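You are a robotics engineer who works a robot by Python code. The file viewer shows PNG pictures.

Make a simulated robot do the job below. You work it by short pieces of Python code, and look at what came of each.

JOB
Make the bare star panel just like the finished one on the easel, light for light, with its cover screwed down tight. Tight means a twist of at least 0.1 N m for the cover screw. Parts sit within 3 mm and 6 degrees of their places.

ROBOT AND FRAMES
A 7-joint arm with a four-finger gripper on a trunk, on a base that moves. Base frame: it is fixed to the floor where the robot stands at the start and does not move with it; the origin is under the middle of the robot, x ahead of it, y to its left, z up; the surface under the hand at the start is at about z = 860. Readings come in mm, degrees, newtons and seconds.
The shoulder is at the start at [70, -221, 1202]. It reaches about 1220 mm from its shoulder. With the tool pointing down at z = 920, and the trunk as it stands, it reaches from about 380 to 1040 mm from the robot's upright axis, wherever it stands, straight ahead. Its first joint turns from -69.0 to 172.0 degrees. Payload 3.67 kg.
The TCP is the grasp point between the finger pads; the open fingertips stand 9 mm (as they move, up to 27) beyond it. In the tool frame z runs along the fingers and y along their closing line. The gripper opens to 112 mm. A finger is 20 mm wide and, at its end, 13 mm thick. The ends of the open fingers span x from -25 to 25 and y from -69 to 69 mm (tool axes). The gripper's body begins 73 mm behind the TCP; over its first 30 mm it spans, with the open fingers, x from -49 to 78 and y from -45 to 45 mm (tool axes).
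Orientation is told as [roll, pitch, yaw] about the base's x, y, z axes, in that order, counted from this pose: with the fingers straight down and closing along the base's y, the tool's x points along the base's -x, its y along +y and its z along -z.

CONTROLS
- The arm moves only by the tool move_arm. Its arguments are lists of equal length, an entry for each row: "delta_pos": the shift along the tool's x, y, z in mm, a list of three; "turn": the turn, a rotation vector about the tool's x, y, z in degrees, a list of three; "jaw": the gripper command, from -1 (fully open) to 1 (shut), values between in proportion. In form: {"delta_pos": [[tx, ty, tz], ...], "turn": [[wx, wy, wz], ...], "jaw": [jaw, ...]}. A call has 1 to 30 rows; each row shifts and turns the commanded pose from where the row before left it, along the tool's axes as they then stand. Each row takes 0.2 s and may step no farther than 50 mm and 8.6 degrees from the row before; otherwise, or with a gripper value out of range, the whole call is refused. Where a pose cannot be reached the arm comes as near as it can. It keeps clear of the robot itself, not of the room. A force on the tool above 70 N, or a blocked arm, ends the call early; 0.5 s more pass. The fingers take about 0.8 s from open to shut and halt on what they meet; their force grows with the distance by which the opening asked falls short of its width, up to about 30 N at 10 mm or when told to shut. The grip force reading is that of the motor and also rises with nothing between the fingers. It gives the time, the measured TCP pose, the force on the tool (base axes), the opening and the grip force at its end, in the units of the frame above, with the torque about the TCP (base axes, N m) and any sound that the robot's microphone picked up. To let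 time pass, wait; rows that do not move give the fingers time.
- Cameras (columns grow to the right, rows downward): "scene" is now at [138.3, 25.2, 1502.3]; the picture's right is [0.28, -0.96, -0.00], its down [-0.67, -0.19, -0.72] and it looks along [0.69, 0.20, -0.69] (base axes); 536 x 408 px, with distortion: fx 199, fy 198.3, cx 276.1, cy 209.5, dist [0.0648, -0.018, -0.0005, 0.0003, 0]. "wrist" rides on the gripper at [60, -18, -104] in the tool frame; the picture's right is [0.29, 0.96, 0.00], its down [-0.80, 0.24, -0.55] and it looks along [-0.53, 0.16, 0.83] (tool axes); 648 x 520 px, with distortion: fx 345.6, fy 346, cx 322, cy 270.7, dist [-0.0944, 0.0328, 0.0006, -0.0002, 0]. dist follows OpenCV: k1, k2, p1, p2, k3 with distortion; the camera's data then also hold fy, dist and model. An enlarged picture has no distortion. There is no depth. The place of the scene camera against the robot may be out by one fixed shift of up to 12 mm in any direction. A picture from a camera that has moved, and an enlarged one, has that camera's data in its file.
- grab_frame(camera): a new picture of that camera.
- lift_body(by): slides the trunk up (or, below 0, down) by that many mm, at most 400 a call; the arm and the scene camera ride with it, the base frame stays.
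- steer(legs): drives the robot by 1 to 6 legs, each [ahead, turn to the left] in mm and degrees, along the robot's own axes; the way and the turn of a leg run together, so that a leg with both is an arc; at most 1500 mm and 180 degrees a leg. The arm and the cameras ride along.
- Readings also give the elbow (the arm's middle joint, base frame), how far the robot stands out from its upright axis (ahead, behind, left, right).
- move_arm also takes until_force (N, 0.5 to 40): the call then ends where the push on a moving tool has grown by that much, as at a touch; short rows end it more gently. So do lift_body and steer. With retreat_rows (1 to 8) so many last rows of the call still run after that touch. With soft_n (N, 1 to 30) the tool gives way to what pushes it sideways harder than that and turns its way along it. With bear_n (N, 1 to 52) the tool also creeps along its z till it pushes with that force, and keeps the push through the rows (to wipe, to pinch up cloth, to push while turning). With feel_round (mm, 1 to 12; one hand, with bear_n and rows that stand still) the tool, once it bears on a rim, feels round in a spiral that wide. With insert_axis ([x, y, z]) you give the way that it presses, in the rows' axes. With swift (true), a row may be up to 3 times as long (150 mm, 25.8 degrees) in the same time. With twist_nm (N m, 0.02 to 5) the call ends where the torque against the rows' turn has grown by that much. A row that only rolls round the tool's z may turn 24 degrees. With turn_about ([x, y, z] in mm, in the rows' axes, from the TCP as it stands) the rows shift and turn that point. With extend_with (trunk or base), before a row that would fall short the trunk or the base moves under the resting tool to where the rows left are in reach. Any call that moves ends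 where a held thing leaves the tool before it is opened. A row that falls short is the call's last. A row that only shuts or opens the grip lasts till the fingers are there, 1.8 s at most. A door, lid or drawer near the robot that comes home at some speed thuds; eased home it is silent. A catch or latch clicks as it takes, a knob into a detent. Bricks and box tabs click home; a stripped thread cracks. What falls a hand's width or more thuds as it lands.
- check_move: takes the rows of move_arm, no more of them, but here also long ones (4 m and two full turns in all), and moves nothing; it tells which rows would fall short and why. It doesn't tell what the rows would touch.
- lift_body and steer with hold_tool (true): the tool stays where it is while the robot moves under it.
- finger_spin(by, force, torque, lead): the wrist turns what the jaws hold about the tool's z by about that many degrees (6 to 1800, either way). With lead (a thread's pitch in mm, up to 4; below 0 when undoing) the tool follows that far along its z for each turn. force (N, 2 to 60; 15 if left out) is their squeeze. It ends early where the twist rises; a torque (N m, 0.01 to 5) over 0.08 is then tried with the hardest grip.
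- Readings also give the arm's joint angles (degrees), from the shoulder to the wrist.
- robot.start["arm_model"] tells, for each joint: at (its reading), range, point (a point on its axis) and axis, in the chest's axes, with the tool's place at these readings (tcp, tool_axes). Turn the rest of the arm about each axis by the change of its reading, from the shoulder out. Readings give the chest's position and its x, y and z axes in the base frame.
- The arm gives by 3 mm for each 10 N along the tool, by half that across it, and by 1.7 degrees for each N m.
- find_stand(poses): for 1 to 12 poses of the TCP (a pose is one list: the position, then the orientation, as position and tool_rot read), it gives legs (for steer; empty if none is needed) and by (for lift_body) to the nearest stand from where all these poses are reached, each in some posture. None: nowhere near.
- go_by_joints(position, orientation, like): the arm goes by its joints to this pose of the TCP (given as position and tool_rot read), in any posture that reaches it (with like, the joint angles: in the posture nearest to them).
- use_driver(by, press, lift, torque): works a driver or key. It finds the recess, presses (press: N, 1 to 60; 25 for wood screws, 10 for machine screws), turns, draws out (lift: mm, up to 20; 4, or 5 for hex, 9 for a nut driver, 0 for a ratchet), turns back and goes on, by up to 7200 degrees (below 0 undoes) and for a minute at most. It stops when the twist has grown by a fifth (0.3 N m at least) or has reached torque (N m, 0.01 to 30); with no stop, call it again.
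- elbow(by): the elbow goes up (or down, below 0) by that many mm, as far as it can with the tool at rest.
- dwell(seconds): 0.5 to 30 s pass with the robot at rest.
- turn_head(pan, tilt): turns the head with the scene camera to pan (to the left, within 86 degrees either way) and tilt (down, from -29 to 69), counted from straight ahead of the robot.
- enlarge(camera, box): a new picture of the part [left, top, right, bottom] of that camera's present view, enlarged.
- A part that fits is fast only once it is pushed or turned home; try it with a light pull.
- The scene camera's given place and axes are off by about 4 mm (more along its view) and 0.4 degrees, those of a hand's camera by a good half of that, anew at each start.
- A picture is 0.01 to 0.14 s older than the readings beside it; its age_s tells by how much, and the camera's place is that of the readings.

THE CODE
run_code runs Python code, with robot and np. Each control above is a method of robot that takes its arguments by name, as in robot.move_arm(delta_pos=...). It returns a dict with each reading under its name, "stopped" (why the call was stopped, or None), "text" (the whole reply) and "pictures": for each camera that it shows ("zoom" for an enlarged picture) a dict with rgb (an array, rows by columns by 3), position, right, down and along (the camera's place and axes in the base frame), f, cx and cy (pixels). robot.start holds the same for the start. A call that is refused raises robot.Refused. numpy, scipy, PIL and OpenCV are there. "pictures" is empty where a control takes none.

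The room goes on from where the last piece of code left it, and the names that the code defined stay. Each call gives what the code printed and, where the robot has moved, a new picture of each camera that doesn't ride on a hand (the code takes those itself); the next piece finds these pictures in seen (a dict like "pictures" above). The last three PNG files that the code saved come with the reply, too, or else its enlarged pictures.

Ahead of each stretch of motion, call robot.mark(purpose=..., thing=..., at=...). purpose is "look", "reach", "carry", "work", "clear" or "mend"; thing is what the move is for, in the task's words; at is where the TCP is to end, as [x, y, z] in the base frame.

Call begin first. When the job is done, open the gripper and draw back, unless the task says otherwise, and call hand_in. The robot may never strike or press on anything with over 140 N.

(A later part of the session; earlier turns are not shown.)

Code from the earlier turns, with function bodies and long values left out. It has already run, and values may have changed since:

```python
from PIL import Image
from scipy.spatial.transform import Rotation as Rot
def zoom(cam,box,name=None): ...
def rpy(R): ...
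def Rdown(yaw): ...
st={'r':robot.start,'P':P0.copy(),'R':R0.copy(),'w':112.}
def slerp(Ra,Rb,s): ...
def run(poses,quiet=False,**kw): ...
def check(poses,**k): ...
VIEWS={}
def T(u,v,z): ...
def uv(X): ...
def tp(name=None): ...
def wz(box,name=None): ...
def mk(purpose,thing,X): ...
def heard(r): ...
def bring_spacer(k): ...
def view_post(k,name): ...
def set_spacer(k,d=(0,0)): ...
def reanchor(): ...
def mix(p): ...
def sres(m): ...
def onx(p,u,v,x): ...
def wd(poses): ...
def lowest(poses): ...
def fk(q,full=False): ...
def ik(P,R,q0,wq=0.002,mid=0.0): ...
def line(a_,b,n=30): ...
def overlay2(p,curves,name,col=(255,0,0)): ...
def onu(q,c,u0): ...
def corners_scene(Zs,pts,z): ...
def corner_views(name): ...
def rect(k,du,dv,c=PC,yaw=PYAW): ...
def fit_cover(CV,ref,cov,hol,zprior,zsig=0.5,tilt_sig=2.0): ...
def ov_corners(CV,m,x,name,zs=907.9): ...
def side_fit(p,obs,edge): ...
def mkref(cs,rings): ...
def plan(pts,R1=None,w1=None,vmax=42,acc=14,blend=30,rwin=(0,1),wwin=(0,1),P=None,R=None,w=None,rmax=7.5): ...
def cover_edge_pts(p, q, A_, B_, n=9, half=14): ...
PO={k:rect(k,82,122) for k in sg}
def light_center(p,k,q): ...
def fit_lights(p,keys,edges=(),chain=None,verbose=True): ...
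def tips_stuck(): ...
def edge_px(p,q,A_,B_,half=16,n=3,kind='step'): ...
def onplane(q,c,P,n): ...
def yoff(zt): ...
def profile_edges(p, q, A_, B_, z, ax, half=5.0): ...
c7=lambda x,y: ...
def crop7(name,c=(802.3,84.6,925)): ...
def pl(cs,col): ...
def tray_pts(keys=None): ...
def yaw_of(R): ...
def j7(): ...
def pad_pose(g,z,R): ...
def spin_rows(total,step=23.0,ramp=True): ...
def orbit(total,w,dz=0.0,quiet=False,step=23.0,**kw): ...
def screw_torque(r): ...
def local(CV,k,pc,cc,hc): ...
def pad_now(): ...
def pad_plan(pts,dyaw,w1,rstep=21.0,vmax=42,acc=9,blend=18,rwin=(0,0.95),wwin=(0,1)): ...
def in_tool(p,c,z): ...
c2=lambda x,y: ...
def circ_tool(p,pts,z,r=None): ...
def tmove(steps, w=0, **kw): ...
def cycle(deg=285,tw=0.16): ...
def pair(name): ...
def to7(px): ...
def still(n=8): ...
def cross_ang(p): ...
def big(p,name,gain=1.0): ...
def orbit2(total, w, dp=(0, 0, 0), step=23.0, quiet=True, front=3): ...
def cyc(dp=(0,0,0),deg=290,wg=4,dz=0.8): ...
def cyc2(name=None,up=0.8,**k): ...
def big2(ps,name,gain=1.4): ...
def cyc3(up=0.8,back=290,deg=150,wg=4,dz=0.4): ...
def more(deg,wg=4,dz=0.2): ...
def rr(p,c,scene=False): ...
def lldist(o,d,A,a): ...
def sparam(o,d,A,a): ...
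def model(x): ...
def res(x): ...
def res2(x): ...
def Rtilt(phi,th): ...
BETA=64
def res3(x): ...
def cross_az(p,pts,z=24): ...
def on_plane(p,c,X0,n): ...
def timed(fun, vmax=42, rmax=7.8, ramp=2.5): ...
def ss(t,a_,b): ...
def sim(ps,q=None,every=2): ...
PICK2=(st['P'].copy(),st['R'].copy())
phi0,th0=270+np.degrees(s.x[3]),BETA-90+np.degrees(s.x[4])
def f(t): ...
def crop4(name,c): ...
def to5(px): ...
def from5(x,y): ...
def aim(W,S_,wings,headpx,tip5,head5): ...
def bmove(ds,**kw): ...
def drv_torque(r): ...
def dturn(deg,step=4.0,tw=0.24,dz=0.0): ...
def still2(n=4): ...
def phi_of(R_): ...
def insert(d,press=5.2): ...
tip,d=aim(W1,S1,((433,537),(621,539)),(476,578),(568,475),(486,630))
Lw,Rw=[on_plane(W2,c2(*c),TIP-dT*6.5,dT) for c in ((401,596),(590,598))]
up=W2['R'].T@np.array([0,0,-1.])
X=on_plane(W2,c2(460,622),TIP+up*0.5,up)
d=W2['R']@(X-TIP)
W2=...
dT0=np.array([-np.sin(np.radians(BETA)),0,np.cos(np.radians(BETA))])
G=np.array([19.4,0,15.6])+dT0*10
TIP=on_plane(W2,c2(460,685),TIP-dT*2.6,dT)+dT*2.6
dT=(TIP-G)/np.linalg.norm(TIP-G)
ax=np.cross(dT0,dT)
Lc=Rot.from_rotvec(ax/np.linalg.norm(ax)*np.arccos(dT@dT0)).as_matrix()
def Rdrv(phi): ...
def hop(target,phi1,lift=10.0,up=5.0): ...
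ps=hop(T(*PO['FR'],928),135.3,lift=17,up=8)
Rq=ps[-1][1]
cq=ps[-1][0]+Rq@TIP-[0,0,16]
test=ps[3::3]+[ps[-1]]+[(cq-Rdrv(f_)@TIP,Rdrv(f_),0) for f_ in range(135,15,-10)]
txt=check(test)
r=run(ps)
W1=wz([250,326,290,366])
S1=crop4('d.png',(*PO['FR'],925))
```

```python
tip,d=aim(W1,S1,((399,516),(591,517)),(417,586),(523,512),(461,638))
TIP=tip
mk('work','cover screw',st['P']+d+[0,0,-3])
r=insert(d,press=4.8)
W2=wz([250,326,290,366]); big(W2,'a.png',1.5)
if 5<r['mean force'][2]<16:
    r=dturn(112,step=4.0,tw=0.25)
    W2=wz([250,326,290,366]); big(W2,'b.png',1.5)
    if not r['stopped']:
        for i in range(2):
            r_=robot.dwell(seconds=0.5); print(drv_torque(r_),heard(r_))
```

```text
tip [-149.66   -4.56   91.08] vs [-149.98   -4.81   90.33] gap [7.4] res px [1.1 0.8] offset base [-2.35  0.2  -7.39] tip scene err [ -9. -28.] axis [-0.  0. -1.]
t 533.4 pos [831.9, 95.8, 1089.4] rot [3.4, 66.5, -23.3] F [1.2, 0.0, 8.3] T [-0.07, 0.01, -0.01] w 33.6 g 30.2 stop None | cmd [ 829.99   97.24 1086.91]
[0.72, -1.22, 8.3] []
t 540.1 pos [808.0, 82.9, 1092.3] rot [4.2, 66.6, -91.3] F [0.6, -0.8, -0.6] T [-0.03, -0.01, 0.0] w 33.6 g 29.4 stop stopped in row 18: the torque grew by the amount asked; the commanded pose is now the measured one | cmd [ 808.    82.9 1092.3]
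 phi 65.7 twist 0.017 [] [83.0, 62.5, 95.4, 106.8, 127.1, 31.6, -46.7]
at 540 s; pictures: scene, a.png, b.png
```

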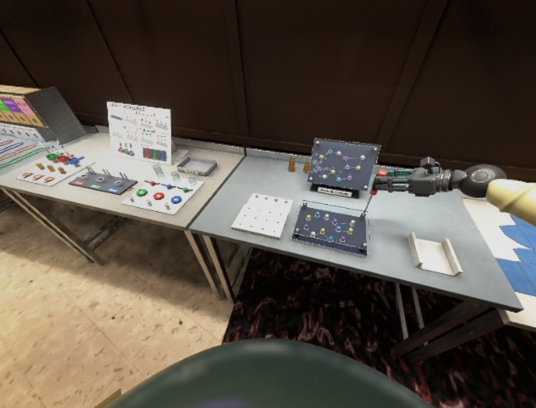

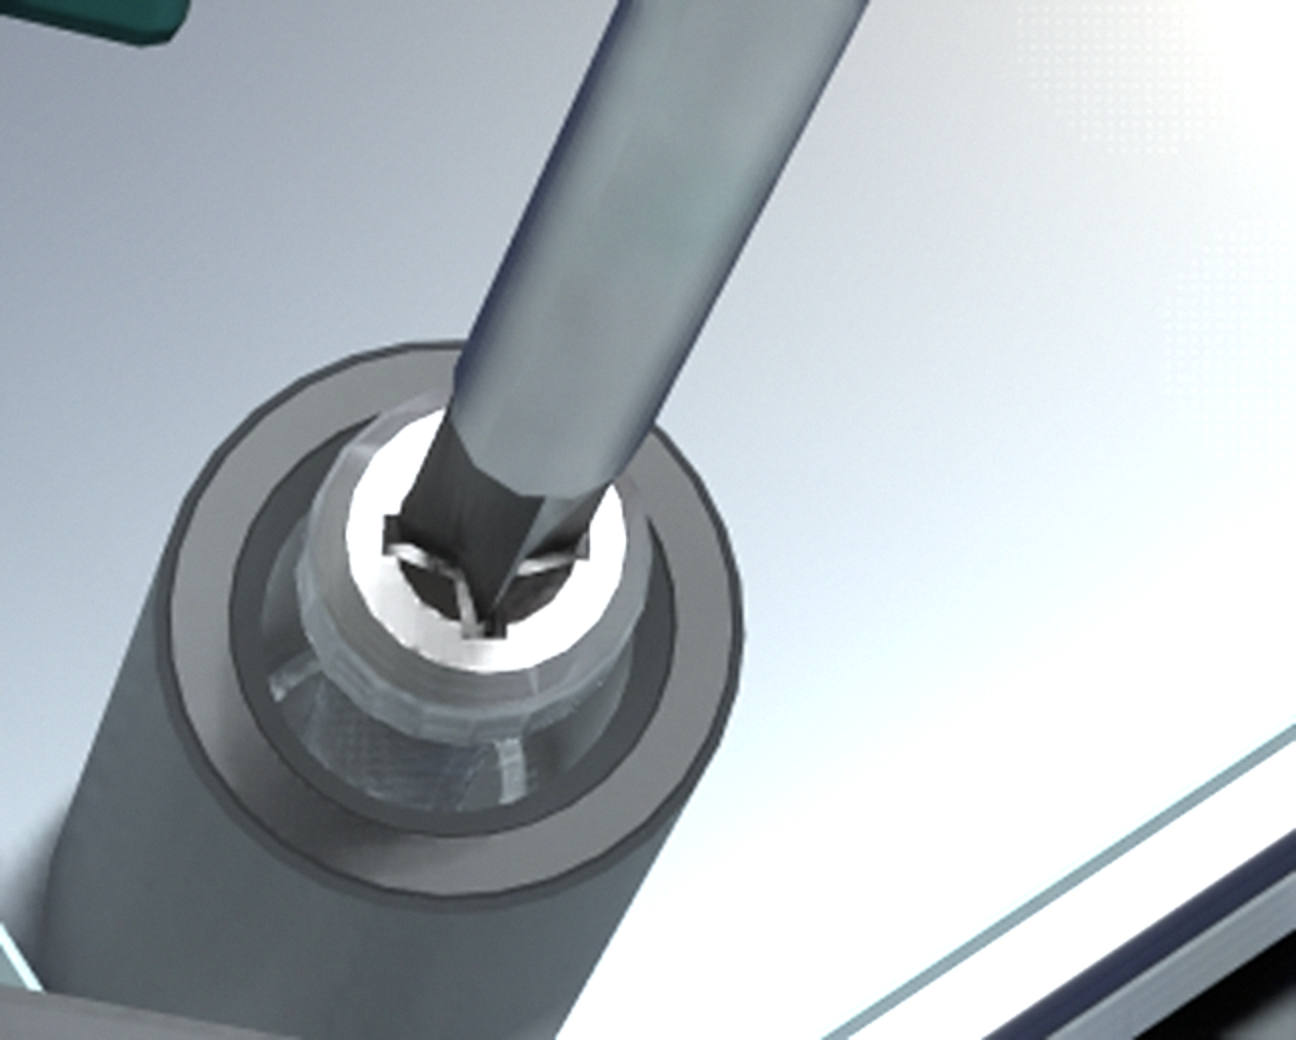

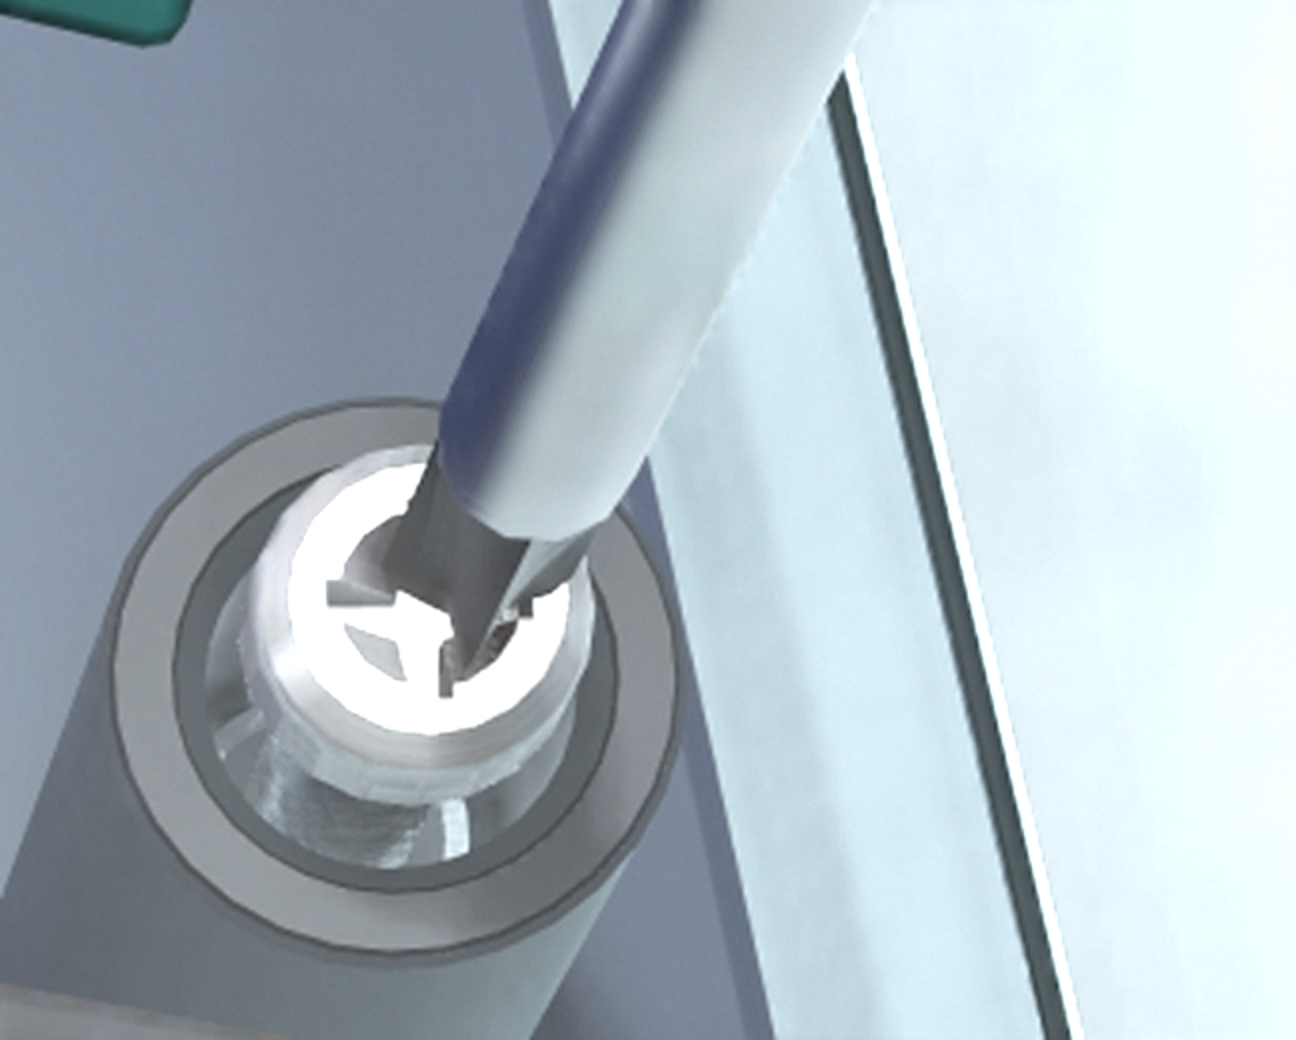

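```python
reanchor()
Lw,Rw=[on_plane(W2,c2(*c),TIP-dT*6.5,dT) for c in ((377,572),(569,574))]; TIP=(Lw+Rw)/2+dT*6.5
dT=(TIP-G)/np.linalg.norm(TIP-G); ax=np.cross(dT0,dT); Lc=Rot.from_rotvec(ax/np.linalg.norm(ax)*np.arccos(dT@dT0)).as_matrix(); print(TIP,np.degrees(np.arccos(dT@dT0)))
Rput=PICK2[1]@Lc.T; Pput=PICK2[0]+PICK2[1]@G-Rput@G; print(uv(Pput),rpy(Rput),[uv(Pput+Rput@np.array([25,y_,29])).round(1) for y_ in (-25,25)])
P0=st['P']+[0,0,10]; R0_=st['R'].copy(); phA=phi_of(R0_@Lc); leanA=R0_@Rdrv(phA).T; phB=phi0-360; leanB=Rput@(Rtilt(phB,th0)@Lc.T).T
PB=Pput+[0,0,9]; uA,uB=uv(P0),uv(PB)
def f(t):
    x=ss(t,0.0,0.92)
    R_=slerp(leanA,leanB,x)@Rtilt(phA+(phB-phA)*x,BETA+(th0-BETA)*ss(t,0.02,0.88))@Lc.T
    u_=uA[0]+(uB[0]-uA[0])*ss(t,0.3,0.93); v_=uA[1]+(uB[1]-uA[1])*ss(t,0.0,0.88)
    z_=uA[2]+28*ss(t,0,0.2)+(uB[2]-uA[2]-28)*(np.clip((t-0.3)/0.7,0,1))**2.0
    return T(u_,v_,z_),R_,0
ps=[(P0,R0_,0)]+timed(f,vmax=44,rmax=8.0); print(len(ps)); sim(ps); print(check(ps[:30]))
```

```text
[-150.42   -4.85   89.33] 3.110163955088495
[929.59 253.87 895.91] [  0.43 -20.14 123.14] [array([957. , 247.2, 859.9]), array([908.7, 234.3, 860.3])]
26
0 tcp [ 794. -176. 1102.] tip [ 803. -156.  928.] cam [ 748. -227. 1214.] wr [ 701. -381. 1199.] [ 84.  62.  96. 107. 127.  32. -46.] 1 0.0
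2 tcp [ 794. -155. 1119.] tip [ 800. -144.  945.] cam [ 746. -196. 1235.] wr [ 682. -344. 1228.] [ 92.  61.  88. 110. 112.  28. -25.] 16 0.0
4 tcp [ 794. -111. 1130.] tip [ 785. -120.  955.] cam [ 750. -126. 1253.] wr [ 653. -255. 1269.] [ 99.  56.  85. 115.  77.  37.  20.] 20 0.0
6 tcp [ 794.  -68. 1130.] tip [762. -89. 959.] cam [ 763.  -62. 1257.] wr [ 643. -163. 1298.] [102.  47.  84. 115.  67.  53.  44.] 10 0.0
8 tcp [ 796.  -25. 1129.] tip [736. -47. 966.] cam [ 786.   -6. 1258.] wr [ 653.  -73. 1322.] [105.  38.  83. 111.  69.  67.  59.] 7 0.0
10 tcp [ 805.   17. 1124.] tip [717.   8. 973.] cam [ 819.   40. 1253.] wr [ 685.    7. 1338.] [107.  29.  82. 103.  76.  77.  70.] 5 0.0
12 tcp [ 817.   59. 1117.] tip [709.  73. 981.] cam [ 856.   76. 1241.] wr [ 733.   73. 1346.] [106.  20.  82.  93.  85.  84.  78.] 5 0.0
14 tcp [ 833.  101. 1106.] tip [713. 146. 988.] cam [ 892.  102. 1224.] wr [ 787.  122. 1346.] [105.  13.  82.  81.  93.  88.  86.] 6 0.0
16 tcp [ 852.  142. 1092.] tip [732. 223. 994.] cam [ 924.  120. 1200.] wr [ 843.  153. 1337.] [102.   7.  83.  69. 100.  90.  93.] 6 0.0
18 tcp [ 874.  182. 1073.] tip [767. 299. 997.] cam [ 948.  133. 1169.] wr [ 891.  169. 1317.] [ 99.   2.  84.  57. 106.  90. 101.] 6 0.0
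20 tcp [ 898.  221. 1044.] tip [817. 367. 992.] cam [ 964.  145. 1128.] wr [ 928.  174. 1283.] [ 95.  -3.  86.  47. 109.  87. 109.] 5 0.0
22 tcp [925. 253. 987.] tip [880. 419. 954.] cam [ 974.  154. 1058.] wr [ 950.  173. 1217.] [ 90.  -6.  87.  39. 111.  79. 116.] 4 0.0
24 tcp [930. 254. 915.] tip [890. 421. 883.] cam [975. 153. 986.] wr [ 953.  173. 1145.] [ 86.  -7.  85.  36. 109.  76. 116.] 2 0.0
25 tcp [930. 254. 905.] tip [890. 421. 873.] cam [975. 153. 976.] wr [ 953.  173. 1135.] [ 85.  -7.  85.  36. 109.  75. 115.] 1 0.0
every row is in reach
at 540 s; pictures: scene
```

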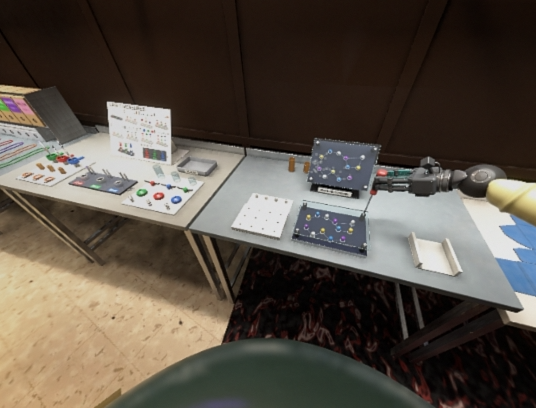

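```python
mk('carry','screwdriver',Pput)
r=run(ps+[(Pput+[0,0,z_],Rput,0) for z_ in (4.5,2.0,1.0,1.0,1.0)][:4]); print(r.get('mean force'),heard(r),r['joint angles'])
P,Rt=tp('w33'); print(uv(P),rpy(Rt),'pick was',uv(VIEWS['w32']['P']))
H7=wz([230,300,300,380],'b.png')
```

```text
t 547.2 pos [803.0, 535.2, 897.8] rot [0.3, -20.3, 123.0] F [0.7, 0.2, -0.7] T [-0.04, -0.03, 0.01] w 33.6 g 29.2 stop None | cmd [801.94 534.32 896.91]
None [] [86.1, -7.6, 81.3, 35.7, 113.0, 73.1, 114.4]
[931.49 253.1  898.02] [  0.14 -20.23 123.12] pick was [929.57 253.11 895.28]
at 547 s; pictures: scene, w33.png, b.png
```

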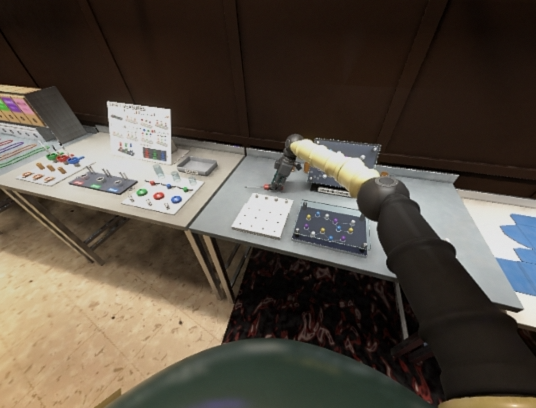

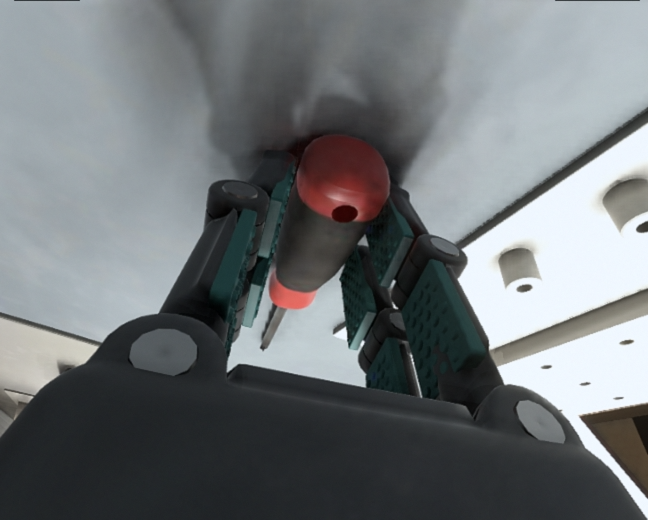

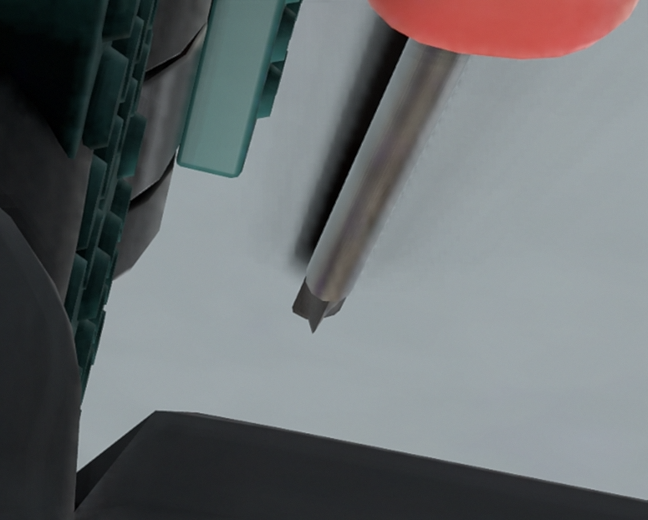

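```python
r=bmove([[0,0,-2.0]]*3); print(r['mean force'])
if r['mean force'][2]<-0.2:
    r=bmove([[0,0,-1.3]]*3); print(r['mean force'])
Pend=T(860,250,1090)
mk('clear','screwdriver',Pend)
r=run([(st['P'],st['R'],w_) for w_ in (38,52)]); print(heard(r))
P,Rt=tp('w34')
```

```text
t 547.8 pos [803.5, 533.5, 898.0] rot [0.3, -20.3, 123.0] F [1.3, 0.2, 1.3] T [-0.03, 0.01, -0.03] w 33.6 g 29.4 stop None | cmd [801.94 534.32 894.91]
[-0.39, 0.09, 0.79]
t 549.0 pos [803.9, 534.4, 895.2] rot [0.3, -20.4, 123.0] F [0.1, -0.6, 0.5] T [0.0, -0.02, 0.02] w 51.8 g 0.1 stop None | cmd [801.94 534.32 894.91]
[]
at 549 s; pictures: scene, w34.png
```

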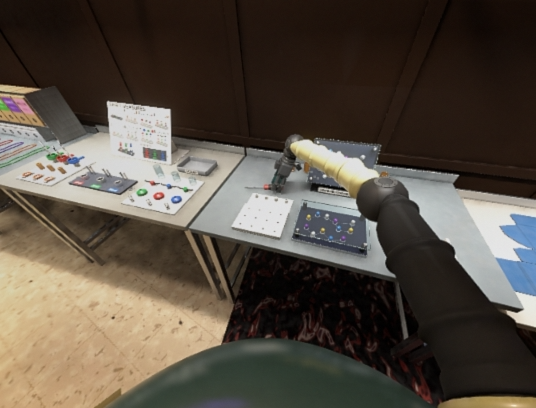

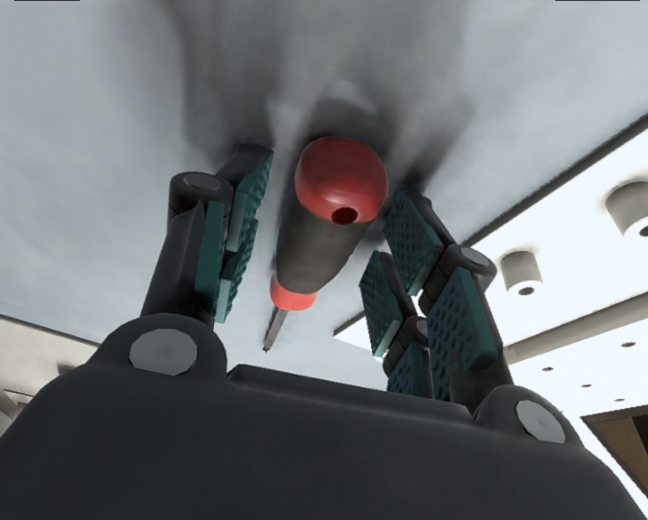

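```python
Pend=T(780,230,1110); P0=st['P'].copy()
mk('clear','screwdriver',Pend)
ps=plan([P0-st['R'][:,2]*70,Pend],Rdown(yaw_of(Rput)),112,blend=45,rwin=(0.3,1),wwin=(0.3,0.9))
r=run(ps); print(heard(r))
def avgzoom(box,name,gain=1.3):
    ps=[zoom('scene',box) for i in range(3)]
    im=np.clip(np.mean([p['rgb'].astype(float) for p in ps],0)*gain,0,255).astype(np.uint8)
    Image.fromarray(im).resize((im.shape[1]*2,im.shape[0]*2),Image.BICUBIC).save(name); return ps[0]
F1=avgzoom([286,192,378,262],'a.png'); F2=avgzoom([222,128,392,258],'b.png',1.1); CV=corner_views('o.png')
```

```text
t 551.4 pos [668.8, 465.4, 1112.1] rot [0.0, 0.0, 122.8] F [0.2, 0.0, 0.1] T [-0.01, 0.0, 0.0] w 111.9 g 0.0 stop None | cmd [ 667.52  464.45 1110.  ]
[]
at 551 s; pictures: scene, a.png, b.png, o.png
```

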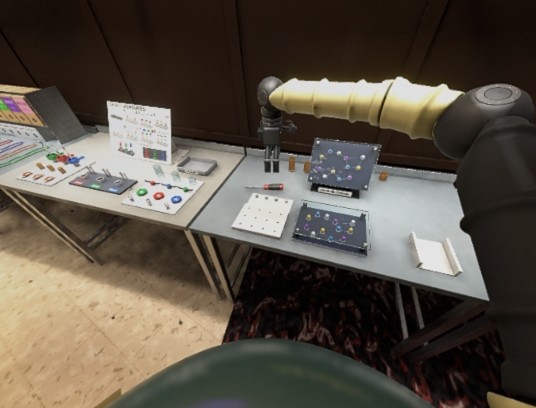

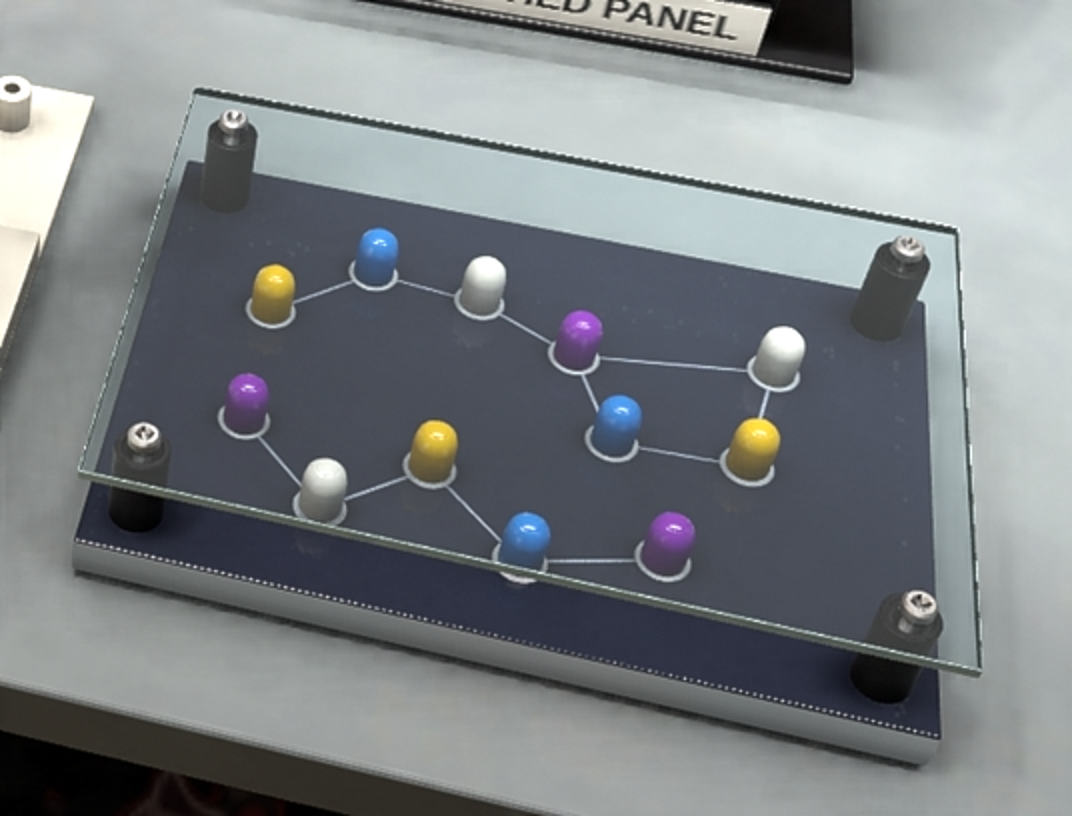

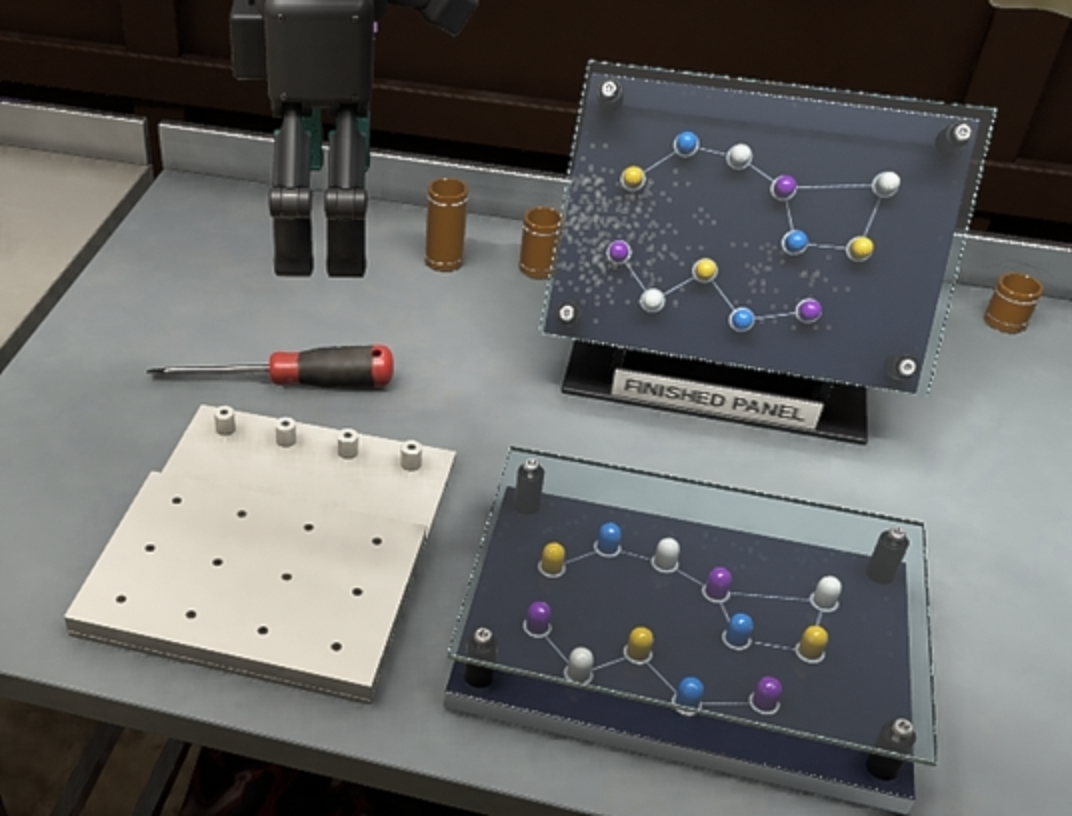

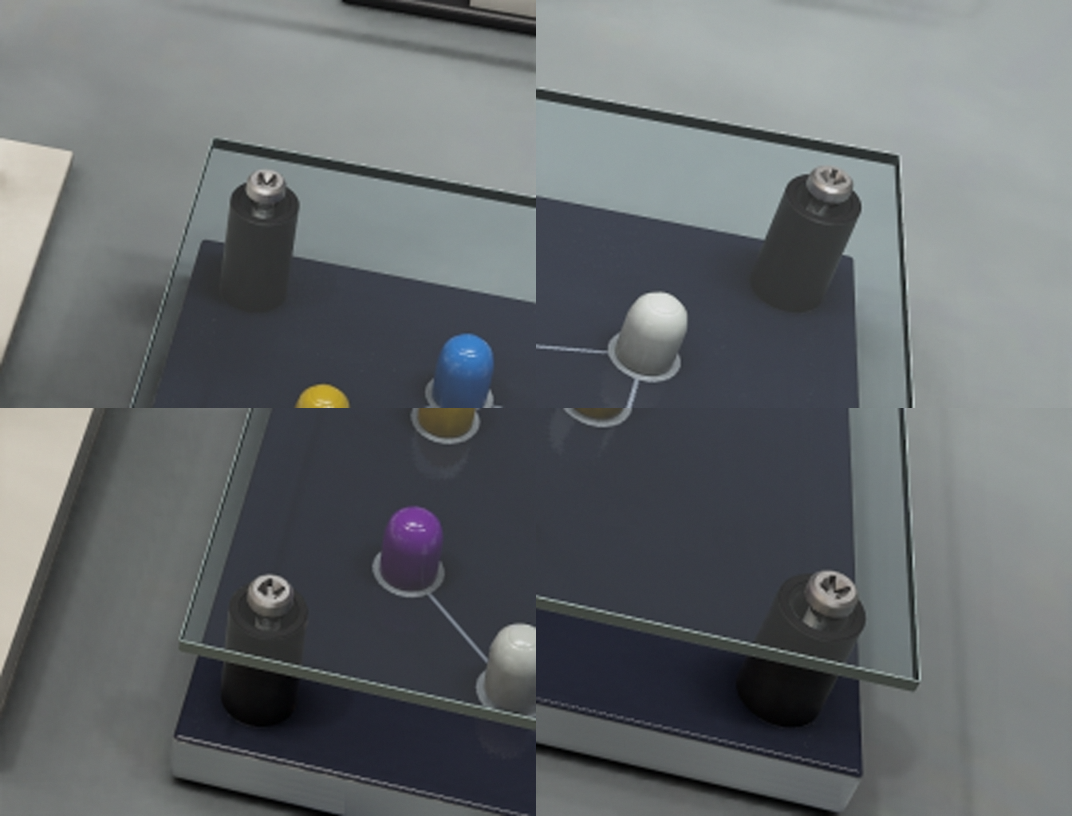

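Request:
hand_in()

```text
Handed in.
```

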